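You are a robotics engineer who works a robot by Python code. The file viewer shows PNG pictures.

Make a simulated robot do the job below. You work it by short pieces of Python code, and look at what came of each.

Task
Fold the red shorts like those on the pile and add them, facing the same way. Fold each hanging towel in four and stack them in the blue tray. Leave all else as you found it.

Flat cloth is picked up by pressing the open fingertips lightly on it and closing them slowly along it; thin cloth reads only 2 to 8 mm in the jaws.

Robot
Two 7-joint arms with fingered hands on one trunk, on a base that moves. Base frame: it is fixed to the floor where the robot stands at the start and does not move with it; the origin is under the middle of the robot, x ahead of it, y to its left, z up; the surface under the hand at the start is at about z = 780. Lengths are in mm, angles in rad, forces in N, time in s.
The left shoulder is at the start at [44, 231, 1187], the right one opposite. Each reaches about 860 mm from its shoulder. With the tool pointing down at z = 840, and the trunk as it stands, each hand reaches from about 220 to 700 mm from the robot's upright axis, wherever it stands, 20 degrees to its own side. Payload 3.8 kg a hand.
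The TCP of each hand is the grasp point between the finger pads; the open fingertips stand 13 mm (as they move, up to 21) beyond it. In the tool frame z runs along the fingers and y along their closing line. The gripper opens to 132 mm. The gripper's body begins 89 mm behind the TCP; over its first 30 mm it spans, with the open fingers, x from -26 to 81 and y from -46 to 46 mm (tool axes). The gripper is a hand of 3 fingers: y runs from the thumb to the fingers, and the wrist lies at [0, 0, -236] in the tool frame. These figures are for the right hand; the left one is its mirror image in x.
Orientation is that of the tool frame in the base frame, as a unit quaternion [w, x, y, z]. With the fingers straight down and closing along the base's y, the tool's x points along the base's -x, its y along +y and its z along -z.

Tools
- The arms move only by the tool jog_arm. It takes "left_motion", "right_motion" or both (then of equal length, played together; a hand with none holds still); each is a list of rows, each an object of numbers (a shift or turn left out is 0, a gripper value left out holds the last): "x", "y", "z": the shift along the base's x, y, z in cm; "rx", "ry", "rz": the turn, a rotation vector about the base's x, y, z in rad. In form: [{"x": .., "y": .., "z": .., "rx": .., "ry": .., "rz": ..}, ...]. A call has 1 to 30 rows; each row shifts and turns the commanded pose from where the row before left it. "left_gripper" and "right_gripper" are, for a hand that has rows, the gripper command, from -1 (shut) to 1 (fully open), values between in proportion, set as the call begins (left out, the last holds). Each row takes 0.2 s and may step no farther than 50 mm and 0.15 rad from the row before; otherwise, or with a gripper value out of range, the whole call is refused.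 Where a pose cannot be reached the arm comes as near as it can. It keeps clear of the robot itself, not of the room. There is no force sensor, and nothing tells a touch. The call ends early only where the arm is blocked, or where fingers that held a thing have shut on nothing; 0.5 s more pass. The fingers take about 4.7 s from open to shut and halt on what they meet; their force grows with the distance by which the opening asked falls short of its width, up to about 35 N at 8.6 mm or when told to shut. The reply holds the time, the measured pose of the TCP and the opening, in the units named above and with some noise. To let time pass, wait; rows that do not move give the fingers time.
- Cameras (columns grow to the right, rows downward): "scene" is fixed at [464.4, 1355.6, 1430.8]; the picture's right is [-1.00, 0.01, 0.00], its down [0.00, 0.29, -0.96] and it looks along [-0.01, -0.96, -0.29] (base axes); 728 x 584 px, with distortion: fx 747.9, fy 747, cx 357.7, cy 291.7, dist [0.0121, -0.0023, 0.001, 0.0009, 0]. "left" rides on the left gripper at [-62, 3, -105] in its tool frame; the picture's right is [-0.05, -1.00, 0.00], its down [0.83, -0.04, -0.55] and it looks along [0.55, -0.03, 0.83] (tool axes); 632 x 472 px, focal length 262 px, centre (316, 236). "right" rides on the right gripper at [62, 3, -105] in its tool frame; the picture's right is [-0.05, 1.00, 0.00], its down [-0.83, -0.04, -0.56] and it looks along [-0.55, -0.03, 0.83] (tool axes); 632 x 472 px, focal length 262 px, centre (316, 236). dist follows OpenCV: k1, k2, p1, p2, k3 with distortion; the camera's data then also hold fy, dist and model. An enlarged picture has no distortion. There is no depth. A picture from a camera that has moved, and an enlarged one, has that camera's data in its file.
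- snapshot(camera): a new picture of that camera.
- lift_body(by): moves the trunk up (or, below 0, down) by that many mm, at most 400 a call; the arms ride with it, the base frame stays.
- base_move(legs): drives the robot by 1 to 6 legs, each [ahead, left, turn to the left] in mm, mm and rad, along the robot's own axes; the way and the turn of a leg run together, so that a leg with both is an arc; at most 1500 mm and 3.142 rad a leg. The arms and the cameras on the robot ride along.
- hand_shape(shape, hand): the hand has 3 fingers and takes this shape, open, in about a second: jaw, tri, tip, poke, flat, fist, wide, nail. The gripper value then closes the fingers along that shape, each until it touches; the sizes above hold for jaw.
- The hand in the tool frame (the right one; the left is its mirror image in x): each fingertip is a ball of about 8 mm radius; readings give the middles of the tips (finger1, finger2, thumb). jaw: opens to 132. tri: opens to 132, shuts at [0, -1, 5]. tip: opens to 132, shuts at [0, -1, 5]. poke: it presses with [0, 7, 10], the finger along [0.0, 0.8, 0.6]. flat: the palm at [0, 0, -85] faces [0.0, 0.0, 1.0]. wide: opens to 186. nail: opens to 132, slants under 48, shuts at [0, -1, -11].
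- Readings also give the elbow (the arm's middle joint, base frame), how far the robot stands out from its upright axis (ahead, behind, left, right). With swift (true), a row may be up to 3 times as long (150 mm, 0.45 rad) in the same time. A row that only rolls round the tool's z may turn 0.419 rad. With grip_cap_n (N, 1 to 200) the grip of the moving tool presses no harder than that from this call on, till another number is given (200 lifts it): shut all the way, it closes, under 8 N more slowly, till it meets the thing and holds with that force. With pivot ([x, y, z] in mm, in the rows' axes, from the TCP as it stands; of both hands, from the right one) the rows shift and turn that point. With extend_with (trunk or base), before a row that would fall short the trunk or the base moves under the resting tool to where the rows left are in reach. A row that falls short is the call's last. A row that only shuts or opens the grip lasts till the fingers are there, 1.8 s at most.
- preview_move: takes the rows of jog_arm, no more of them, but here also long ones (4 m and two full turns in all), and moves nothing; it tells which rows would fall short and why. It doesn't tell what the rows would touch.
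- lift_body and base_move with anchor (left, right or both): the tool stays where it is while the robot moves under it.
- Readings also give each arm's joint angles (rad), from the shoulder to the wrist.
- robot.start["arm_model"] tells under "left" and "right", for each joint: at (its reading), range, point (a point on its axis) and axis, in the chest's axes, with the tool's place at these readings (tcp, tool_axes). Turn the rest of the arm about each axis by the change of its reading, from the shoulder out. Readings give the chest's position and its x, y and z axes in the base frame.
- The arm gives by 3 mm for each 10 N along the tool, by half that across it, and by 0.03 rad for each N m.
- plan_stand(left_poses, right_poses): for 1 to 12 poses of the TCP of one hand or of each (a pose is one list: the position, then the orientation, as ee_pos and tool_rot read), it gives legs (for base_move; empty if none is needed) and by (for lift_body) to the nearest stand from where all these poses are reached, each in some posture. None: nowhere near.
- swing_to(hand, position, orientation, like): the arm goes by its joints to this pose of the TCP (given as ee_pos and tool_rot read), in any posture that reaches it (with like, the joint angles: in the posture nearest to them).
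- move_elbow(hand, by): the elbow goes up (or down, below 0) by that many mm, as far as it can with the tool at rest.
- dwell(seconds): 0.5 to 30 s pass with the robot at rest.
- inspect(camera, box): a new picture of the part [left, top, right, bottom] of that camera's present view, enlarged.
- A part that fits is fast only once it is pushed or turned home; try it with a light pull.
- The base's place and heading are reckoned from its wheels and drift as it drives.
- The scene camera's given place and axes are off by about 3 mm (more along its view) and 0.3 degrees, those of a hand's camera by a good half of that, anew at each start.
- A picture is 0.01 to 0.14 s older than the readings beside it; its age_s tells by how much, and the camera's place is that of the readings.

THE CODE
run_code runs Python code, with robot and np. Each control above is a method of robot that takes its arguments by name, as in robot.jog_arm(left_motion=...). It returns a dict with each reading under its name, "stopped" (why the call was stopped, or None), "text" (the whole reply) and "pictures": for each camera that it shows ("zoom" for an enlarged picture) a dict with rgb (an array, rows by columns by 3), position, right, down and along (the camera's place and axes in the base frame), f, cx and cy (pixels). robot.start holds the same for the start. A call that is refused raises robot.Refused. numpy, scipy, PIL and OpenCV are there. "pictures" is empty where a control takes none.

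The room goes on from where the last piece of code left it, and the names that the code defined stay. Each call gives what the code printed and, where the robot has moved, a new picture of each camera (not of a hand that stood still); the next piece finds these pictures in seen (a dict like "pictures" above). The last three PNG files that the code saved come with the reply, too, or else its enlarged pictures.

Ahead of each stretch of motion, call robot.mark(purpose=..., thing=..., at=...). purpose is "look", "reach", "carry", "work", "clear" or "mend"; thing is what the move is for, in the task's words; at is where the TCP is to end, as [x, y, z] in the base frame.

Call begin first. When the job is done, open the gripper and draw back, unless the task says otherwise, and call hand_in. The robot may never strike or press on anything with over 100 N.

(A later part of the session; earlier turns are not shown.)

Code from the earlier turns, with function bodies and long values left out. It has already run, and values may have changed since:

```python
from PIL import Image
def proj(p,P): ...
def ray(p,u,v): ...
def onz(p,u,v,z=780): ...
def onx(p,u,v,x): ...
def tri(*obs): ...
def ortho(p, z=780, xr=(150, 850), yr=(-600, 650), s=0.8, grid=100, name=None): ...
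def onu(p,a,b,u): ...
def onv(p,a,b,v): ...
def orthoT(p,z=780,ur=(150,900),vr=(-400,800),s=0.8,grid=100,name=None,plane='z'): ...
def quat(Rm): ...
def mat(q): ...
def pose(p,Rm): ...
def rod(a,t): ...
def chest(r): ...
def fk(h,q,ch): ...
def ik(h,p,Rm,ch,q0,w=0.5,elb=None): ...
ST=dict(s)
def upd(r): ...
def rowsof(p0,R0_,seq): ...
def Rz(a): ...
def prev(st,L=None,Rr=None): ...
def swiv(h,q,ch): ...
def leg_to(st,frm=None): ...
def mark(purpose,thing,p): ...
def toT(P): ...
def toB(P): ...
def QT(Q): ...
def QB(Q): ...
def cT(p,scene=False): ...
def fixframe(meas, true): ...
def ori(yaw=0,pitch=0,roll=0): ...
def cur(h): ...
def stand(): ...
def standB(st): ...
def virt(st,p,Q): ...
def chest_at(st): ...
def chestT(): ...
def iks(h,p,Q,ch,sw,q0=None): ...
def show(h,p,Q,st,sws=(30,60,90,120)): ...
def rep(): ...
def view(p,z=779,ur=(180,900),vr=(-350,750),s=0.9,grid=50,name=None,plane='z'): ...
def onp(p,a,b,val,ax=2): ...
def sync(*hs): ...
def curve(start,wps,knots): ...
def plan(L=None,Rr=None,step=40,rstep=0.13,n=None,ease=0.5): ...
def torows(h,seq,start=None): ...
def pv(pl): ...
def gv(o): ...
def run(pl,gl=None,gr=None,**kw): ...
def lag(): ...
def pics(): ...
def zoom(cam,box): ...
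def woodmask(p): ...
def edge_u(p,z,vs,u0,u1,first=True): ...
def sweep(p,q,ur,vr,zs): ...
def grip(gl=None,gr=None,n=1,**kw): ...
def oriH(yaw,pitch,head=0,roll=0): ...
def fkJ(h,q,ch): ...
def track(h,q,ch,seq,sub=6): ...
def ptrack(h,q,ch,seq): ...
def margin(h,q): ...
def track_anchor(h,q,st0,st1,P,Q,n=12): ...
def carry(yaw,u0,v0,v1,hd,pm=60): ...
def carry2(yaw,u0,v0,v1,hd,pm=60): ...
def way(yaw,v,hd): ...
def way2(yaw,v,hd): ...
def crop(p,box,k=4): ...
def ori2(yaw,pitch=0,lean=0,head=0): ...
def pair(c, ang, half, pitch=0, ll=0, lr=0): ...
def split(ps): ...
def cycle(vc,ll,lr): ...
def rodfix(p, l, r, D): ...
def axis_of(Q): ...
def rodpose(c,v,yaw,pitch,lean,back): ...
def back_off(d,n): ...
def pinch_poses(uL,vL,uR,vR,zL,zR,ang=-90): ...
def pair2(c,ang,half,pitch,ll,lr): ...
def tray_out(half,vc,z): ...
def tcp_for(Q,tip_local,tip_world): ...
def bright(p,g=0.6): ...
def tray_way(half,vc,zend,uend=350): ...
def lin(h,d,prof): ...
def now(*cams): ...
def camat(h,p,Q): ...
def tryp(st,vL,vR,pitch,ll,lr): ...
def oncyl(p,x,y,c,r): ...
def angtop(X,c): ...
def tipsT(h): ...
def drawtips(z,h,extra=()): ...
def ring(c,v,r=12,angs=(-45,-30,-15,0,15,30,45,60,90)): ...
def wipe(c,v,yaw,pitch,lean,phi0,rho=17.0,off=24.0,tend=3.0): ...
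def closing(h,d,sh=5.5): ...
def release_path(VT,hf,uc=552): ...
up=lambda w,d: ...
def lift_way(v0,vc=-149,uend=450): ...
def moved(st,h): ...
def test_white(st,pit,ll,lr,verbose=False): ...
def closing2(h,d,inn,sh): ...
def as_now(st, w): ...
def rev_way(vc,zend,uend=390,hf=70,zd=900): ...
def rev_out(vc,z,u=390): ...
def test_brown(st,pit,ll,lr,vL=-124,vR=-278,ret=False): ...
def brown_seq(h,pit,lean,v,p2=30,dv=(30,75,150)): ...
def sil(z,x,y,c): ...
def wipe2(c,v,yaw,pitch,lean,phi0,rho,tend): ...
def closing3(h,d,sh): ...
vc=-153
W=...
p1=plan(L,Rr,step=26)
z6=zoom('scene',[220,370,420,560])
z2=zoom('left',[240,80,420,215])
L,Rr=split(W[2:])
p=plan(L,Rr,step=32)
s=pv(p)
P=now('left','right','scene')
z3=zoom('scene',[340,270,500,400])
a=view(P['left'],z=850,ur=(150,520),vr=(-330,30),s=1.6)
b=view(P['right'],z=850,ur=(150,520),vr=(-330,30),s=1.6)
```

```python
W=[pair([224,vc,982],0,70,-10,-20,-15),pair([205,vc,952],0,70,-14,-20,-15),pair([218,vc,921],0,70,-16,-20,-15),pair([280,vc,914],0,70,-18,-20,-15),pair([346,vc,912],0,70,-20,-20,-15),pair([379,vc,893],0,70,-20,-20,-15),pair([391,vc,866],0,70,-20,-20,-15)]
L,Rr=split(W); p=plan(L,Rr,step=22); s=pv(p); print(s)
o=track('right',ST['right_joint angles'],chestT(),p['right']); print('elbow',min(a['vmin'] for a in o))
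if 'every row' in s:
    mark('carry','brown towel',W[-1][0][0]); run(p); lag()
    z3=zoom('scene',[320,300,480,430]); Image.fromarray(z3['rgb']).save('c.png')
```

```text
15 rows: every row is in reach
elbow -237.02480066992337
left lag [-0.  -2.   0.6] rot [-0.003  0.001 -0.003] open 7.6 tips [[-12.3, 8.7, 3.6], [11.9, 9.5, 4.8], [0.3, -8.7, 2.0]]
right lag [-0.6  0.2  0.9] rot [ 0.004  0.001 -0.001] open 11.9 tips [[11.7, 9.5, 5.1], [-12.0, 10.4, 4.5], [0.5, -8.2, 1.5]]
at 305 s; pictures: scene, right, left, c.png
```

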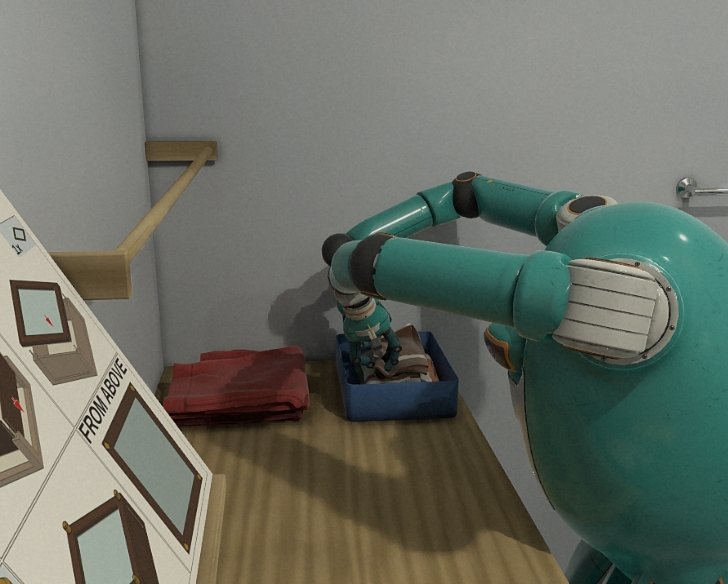

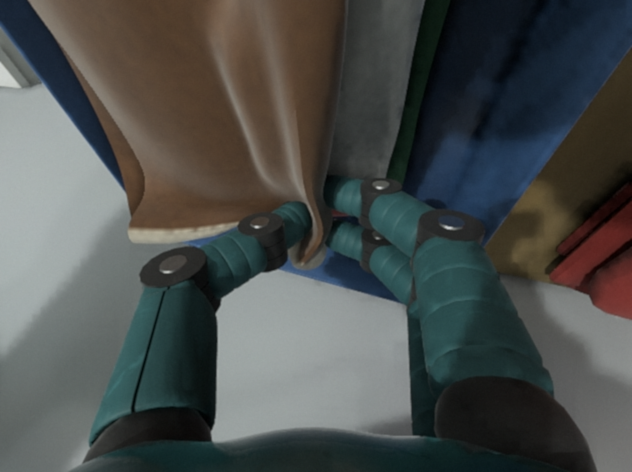

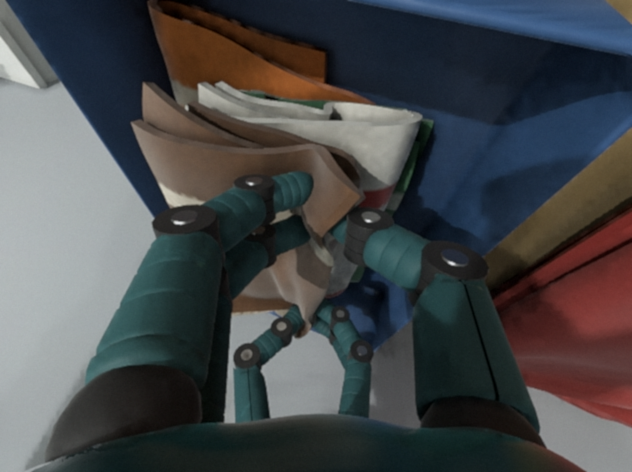

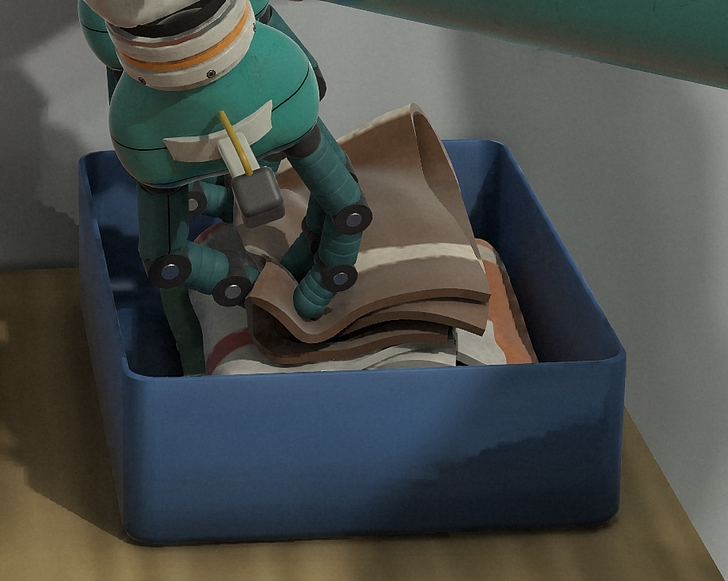

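```python
P=pics()
for n,x,y,z in(('or fold L',150,3,797),('or top',375,103,791),('or bottom',327,53,785),('gr corner',433,122,797),('wh fold L',420,115,822),('wh top corner',199,84,845),('wh bottom corner',218,82,838),('br inner',145,84,858),('br top',134,123,870)): print(n,onp(P['left'],x,y,z).round())
for n,x,y,v in(('wh near L',456,345,-55),('wh fold L',208,372,-60),('wh fold R',200,240,-250),('gr far R',162,288,-240),('or fold R',490,245,-250),('br top L',488,297,-55),('br inner L',485,333,-48),('br bottom L',448,335,-55),('br near R',414,104,-245)): print(n,onp(z3,x,y,v,1).round())
a=view(P['left'],z=835,ur=(200,520),vr=(-330,30),s=1.8); b=view(P['right'],z=830,ur=(200,520),vr=(-330,30),s=1.8)
Image.fromarray(np.hstack([a,b])).save('b.png')
z2=zoom('left',[110,30,450,260]); Image.fromarray(bright(z2,0.7)).save('a.png')
```

```text
or fold L [264. -35. 797.]
or top [395. -63. 791.]
or bottom [363. -46. 785.]
gr corner [428. -63. 797.]
wh fold L [419. -49. 822.]
wh top corner [326. -46. 845.]
wh bottom corner [330. -47. 838.]
br inner [310. -44. 858.]
br top [308. -55. 870.]
wh near L [327. -55. 838.]
wh fold L [438. -60. 827.]
wh fold R [ 423. -250.  815.]
gr far R [ 443. -240.  794.]
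or fold R [ 275. -250.  807.]
br top L [313. -55. 860.]
br inner L [316. -48. 846.]
br bottom L [331. -55. 843.]
br near R [ 316. -245.  886.]
at 307 s; pictures: b.png, a.png
```

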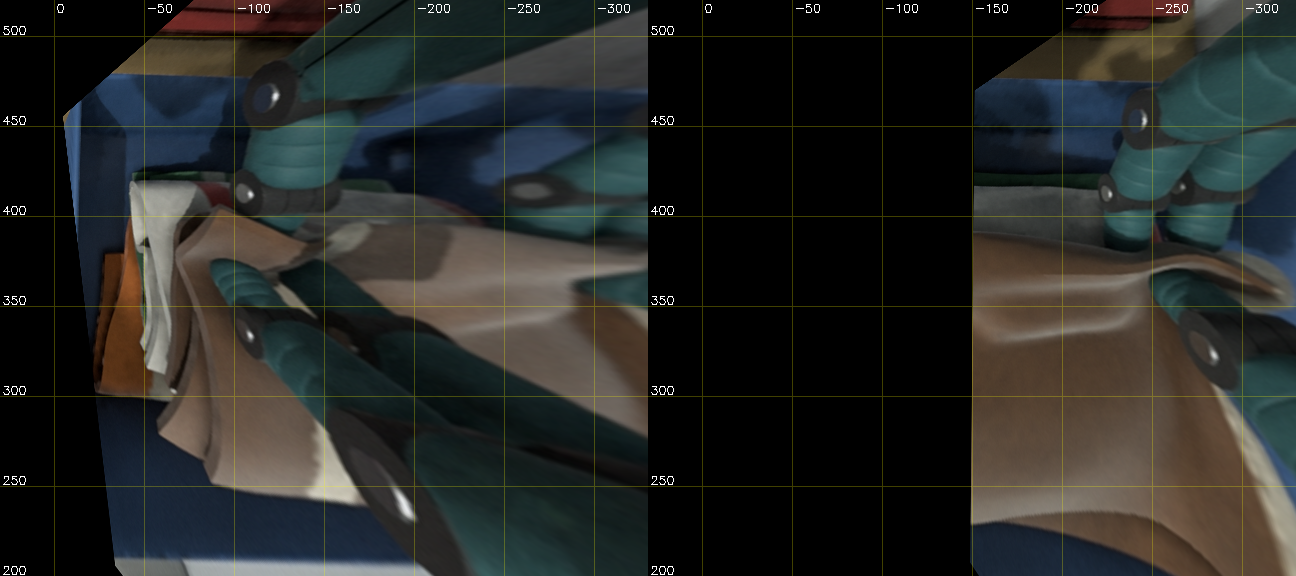

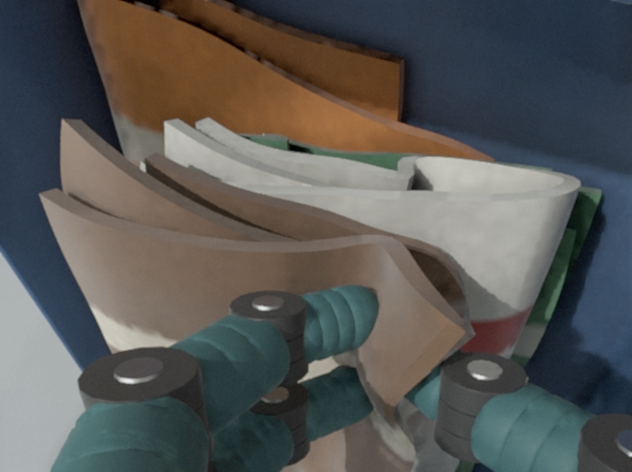

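```python
p=rev_out(vc,866,391); s=pv(p); print(s)
mark('clear','brown towel',p['left'][-1][0])
if 'every row' in s: run(p,gl=50,gr=50)
rep(); P=now('left','right','scene')
a=view(P['left'],z=860,ur=(200,520),vr=(-330,30),s=1.8); b=view(P['right'],z=865,ur=(200,520),vr=(-330,30),s=1.8)
Image.fromarray(np.hstack([a,b])).save('b.png')
z2=zoom('left',[150,50,400,238]); Image.fromarray(bright(z2,0.75)).save('a.png')
z3=zoom('scene',[320,300,480,430]); Image.fromarray(z3['rgb']).save('c.png')
```

```text
12 rows: every row is in reach
t 312.8 stand [ 99.3 320.7 -22.2] stopped None chest z 1158.3
left [385.5 -38.3 987.3] z [ 0.1  -0.29 -0.95] y [-0.99 -0.   -0.11] open 51.2 q [ 2.48  0.18 -1.87  1.44 -1.04  0.81  1.95] E [ 407.  297. 1340.] sw 39
right [ 385.6 -184.9  987.2] z [ 0.11 -0.22 -0.97] y [ 0.99 -0.    0.11] open 50.8 q [ 1.69  1.59 -1.37  2.05 -1.61  1.46 -2.66] E [  81. -232. 1246.] sw 78
at 313 s; pictures: scene, right, left, b.png, a.png, c.png
```

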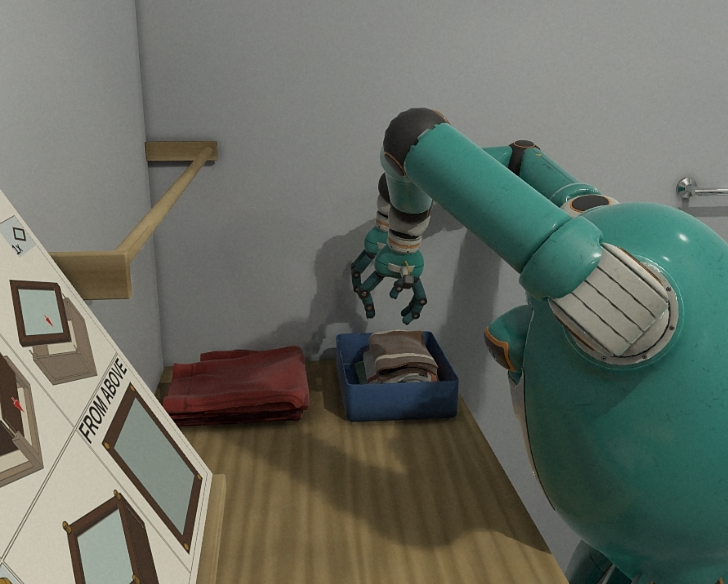

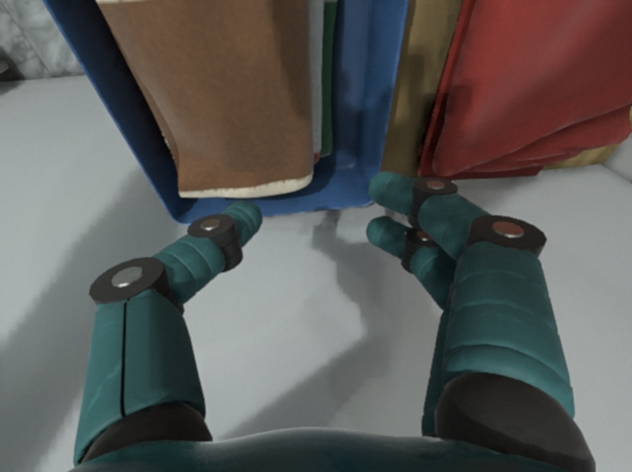

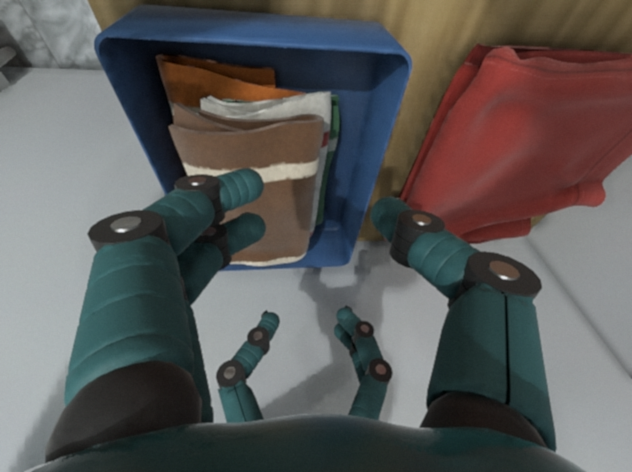

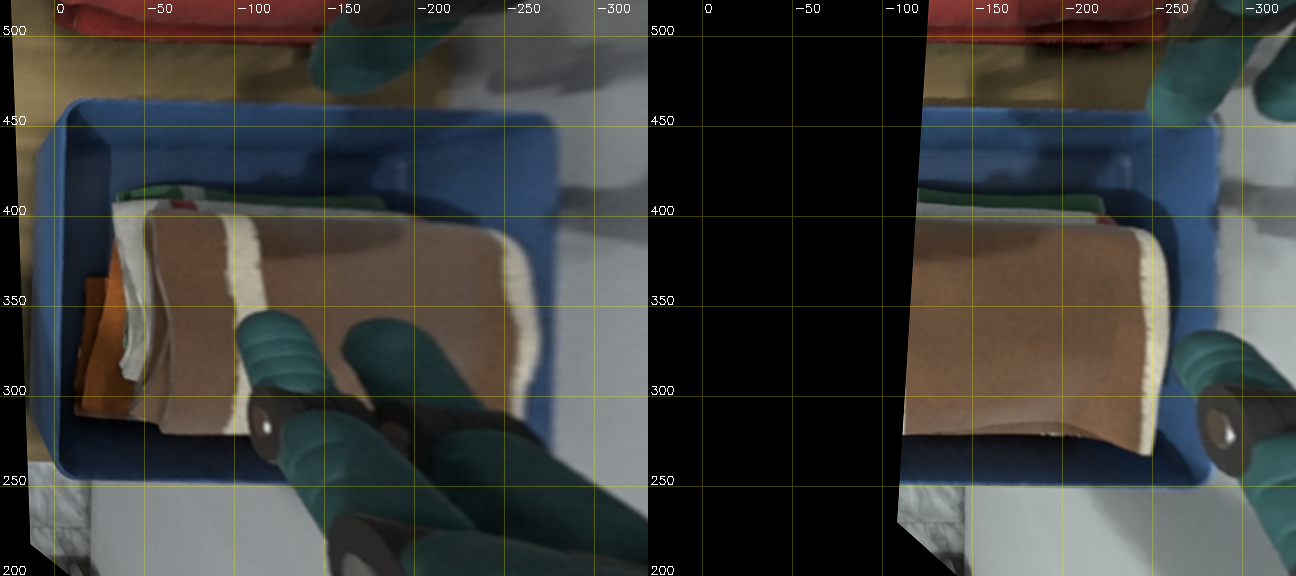

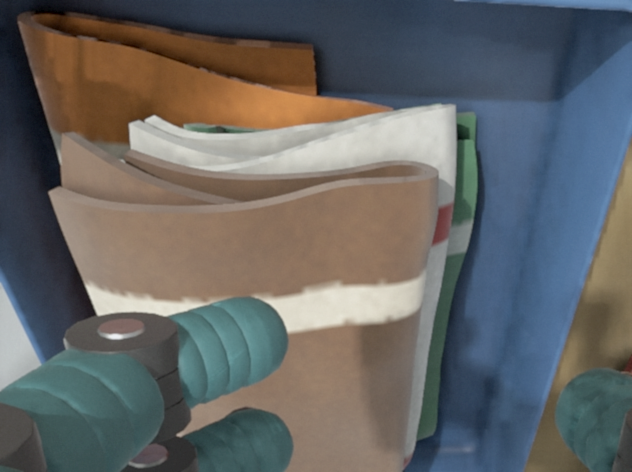

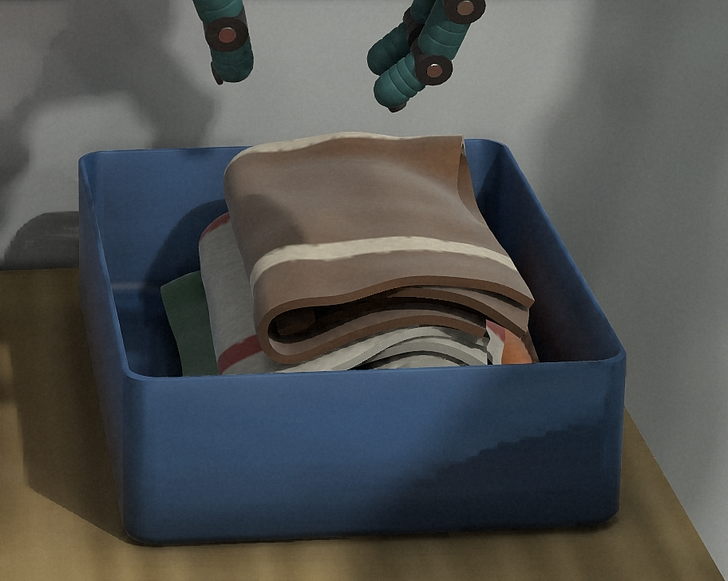

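```python
W=[pair([410,-20,1020],-4,80,10,-14,-10),pair([440,120,1040],-12,95,14,-10,-6)]
L,Rr=split(W); p=plan(L,Rr,step=30); s=pv(p); print(s)
mark('clear','towels',W[-1][0][0])
if 'every row' in s: run(p,gl=90,gr=90)
rep(); P=now('left','right','scene')
z3=zoom('scene',[335,320,465,425]); Image.fromarray(z3['rgb']).save('c.png')
z4=zoom('scene',[150,320,330,440]); Image.fromarray(z4['rgb']).save('b.png')
z2=zoom('right',[130,60,500,340]); Image.fromarray(bright(z2,0.8)).save('a.png')
```

```text
9 rows: every row is in reach
t 315.1 stand [ 99.3 320.7 -22.2] stopped None chest z 1157.6
left [ 459.2  212.2 1039.8] z [ 0.2  -0.22 -0.96] y [-0.95  0.2  -0.24] open 86.5 q [ 2.64  0.91 -2.01  2.24 -1.28  0.84  1.8 ] E [ 454.  519. 1416.] sw 44
right [ 420.2   25.7 1039.6] z [ 0.21 -0.15 -0.96] y [ 0.95 -0.2   0.24] open 86.5 q [ 1.95  1.19 -1.29  2.23 -1.5   1.56 -1.83] E [ 206. -187. 1272.] sw 80
at 315 s; pictures: scene, right, left, c.png, b.png, a.png
```

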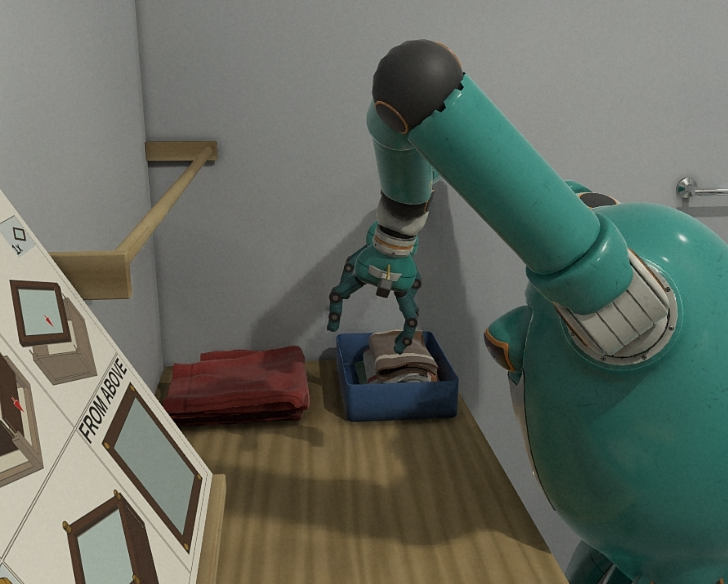

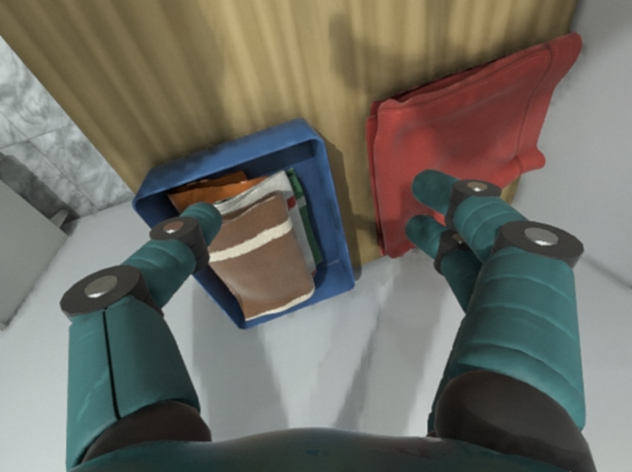

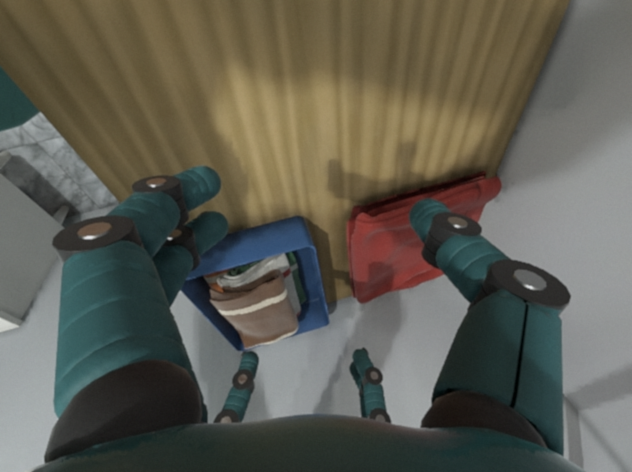

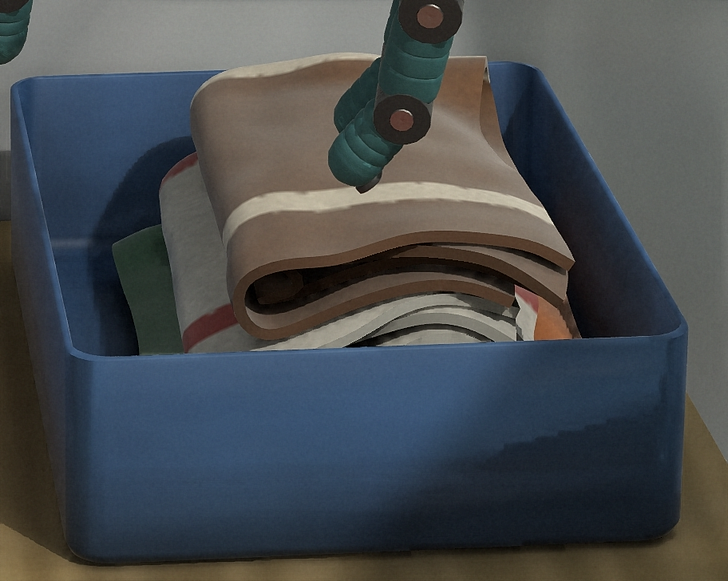

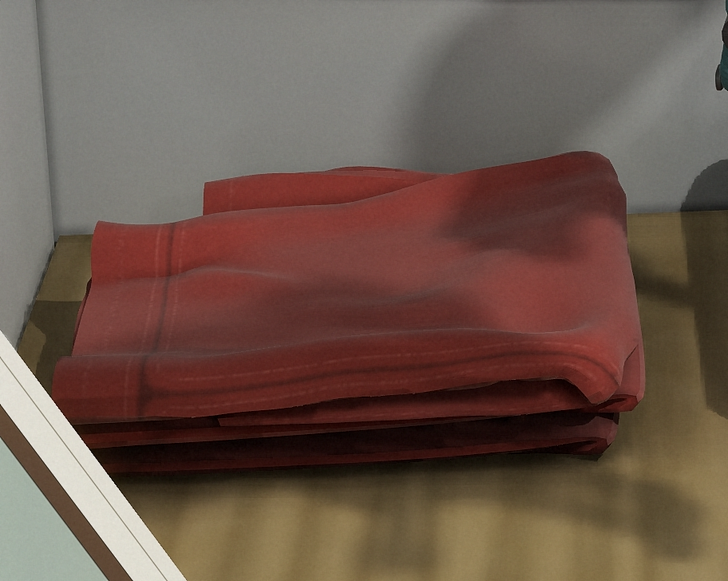

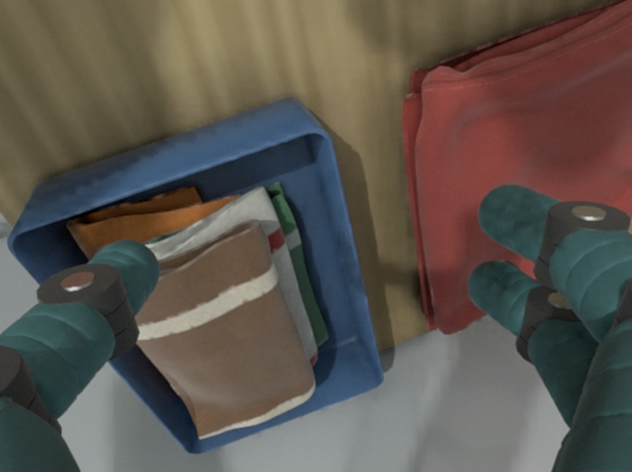

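Request:
hand_in()

```text
Handed in.
```

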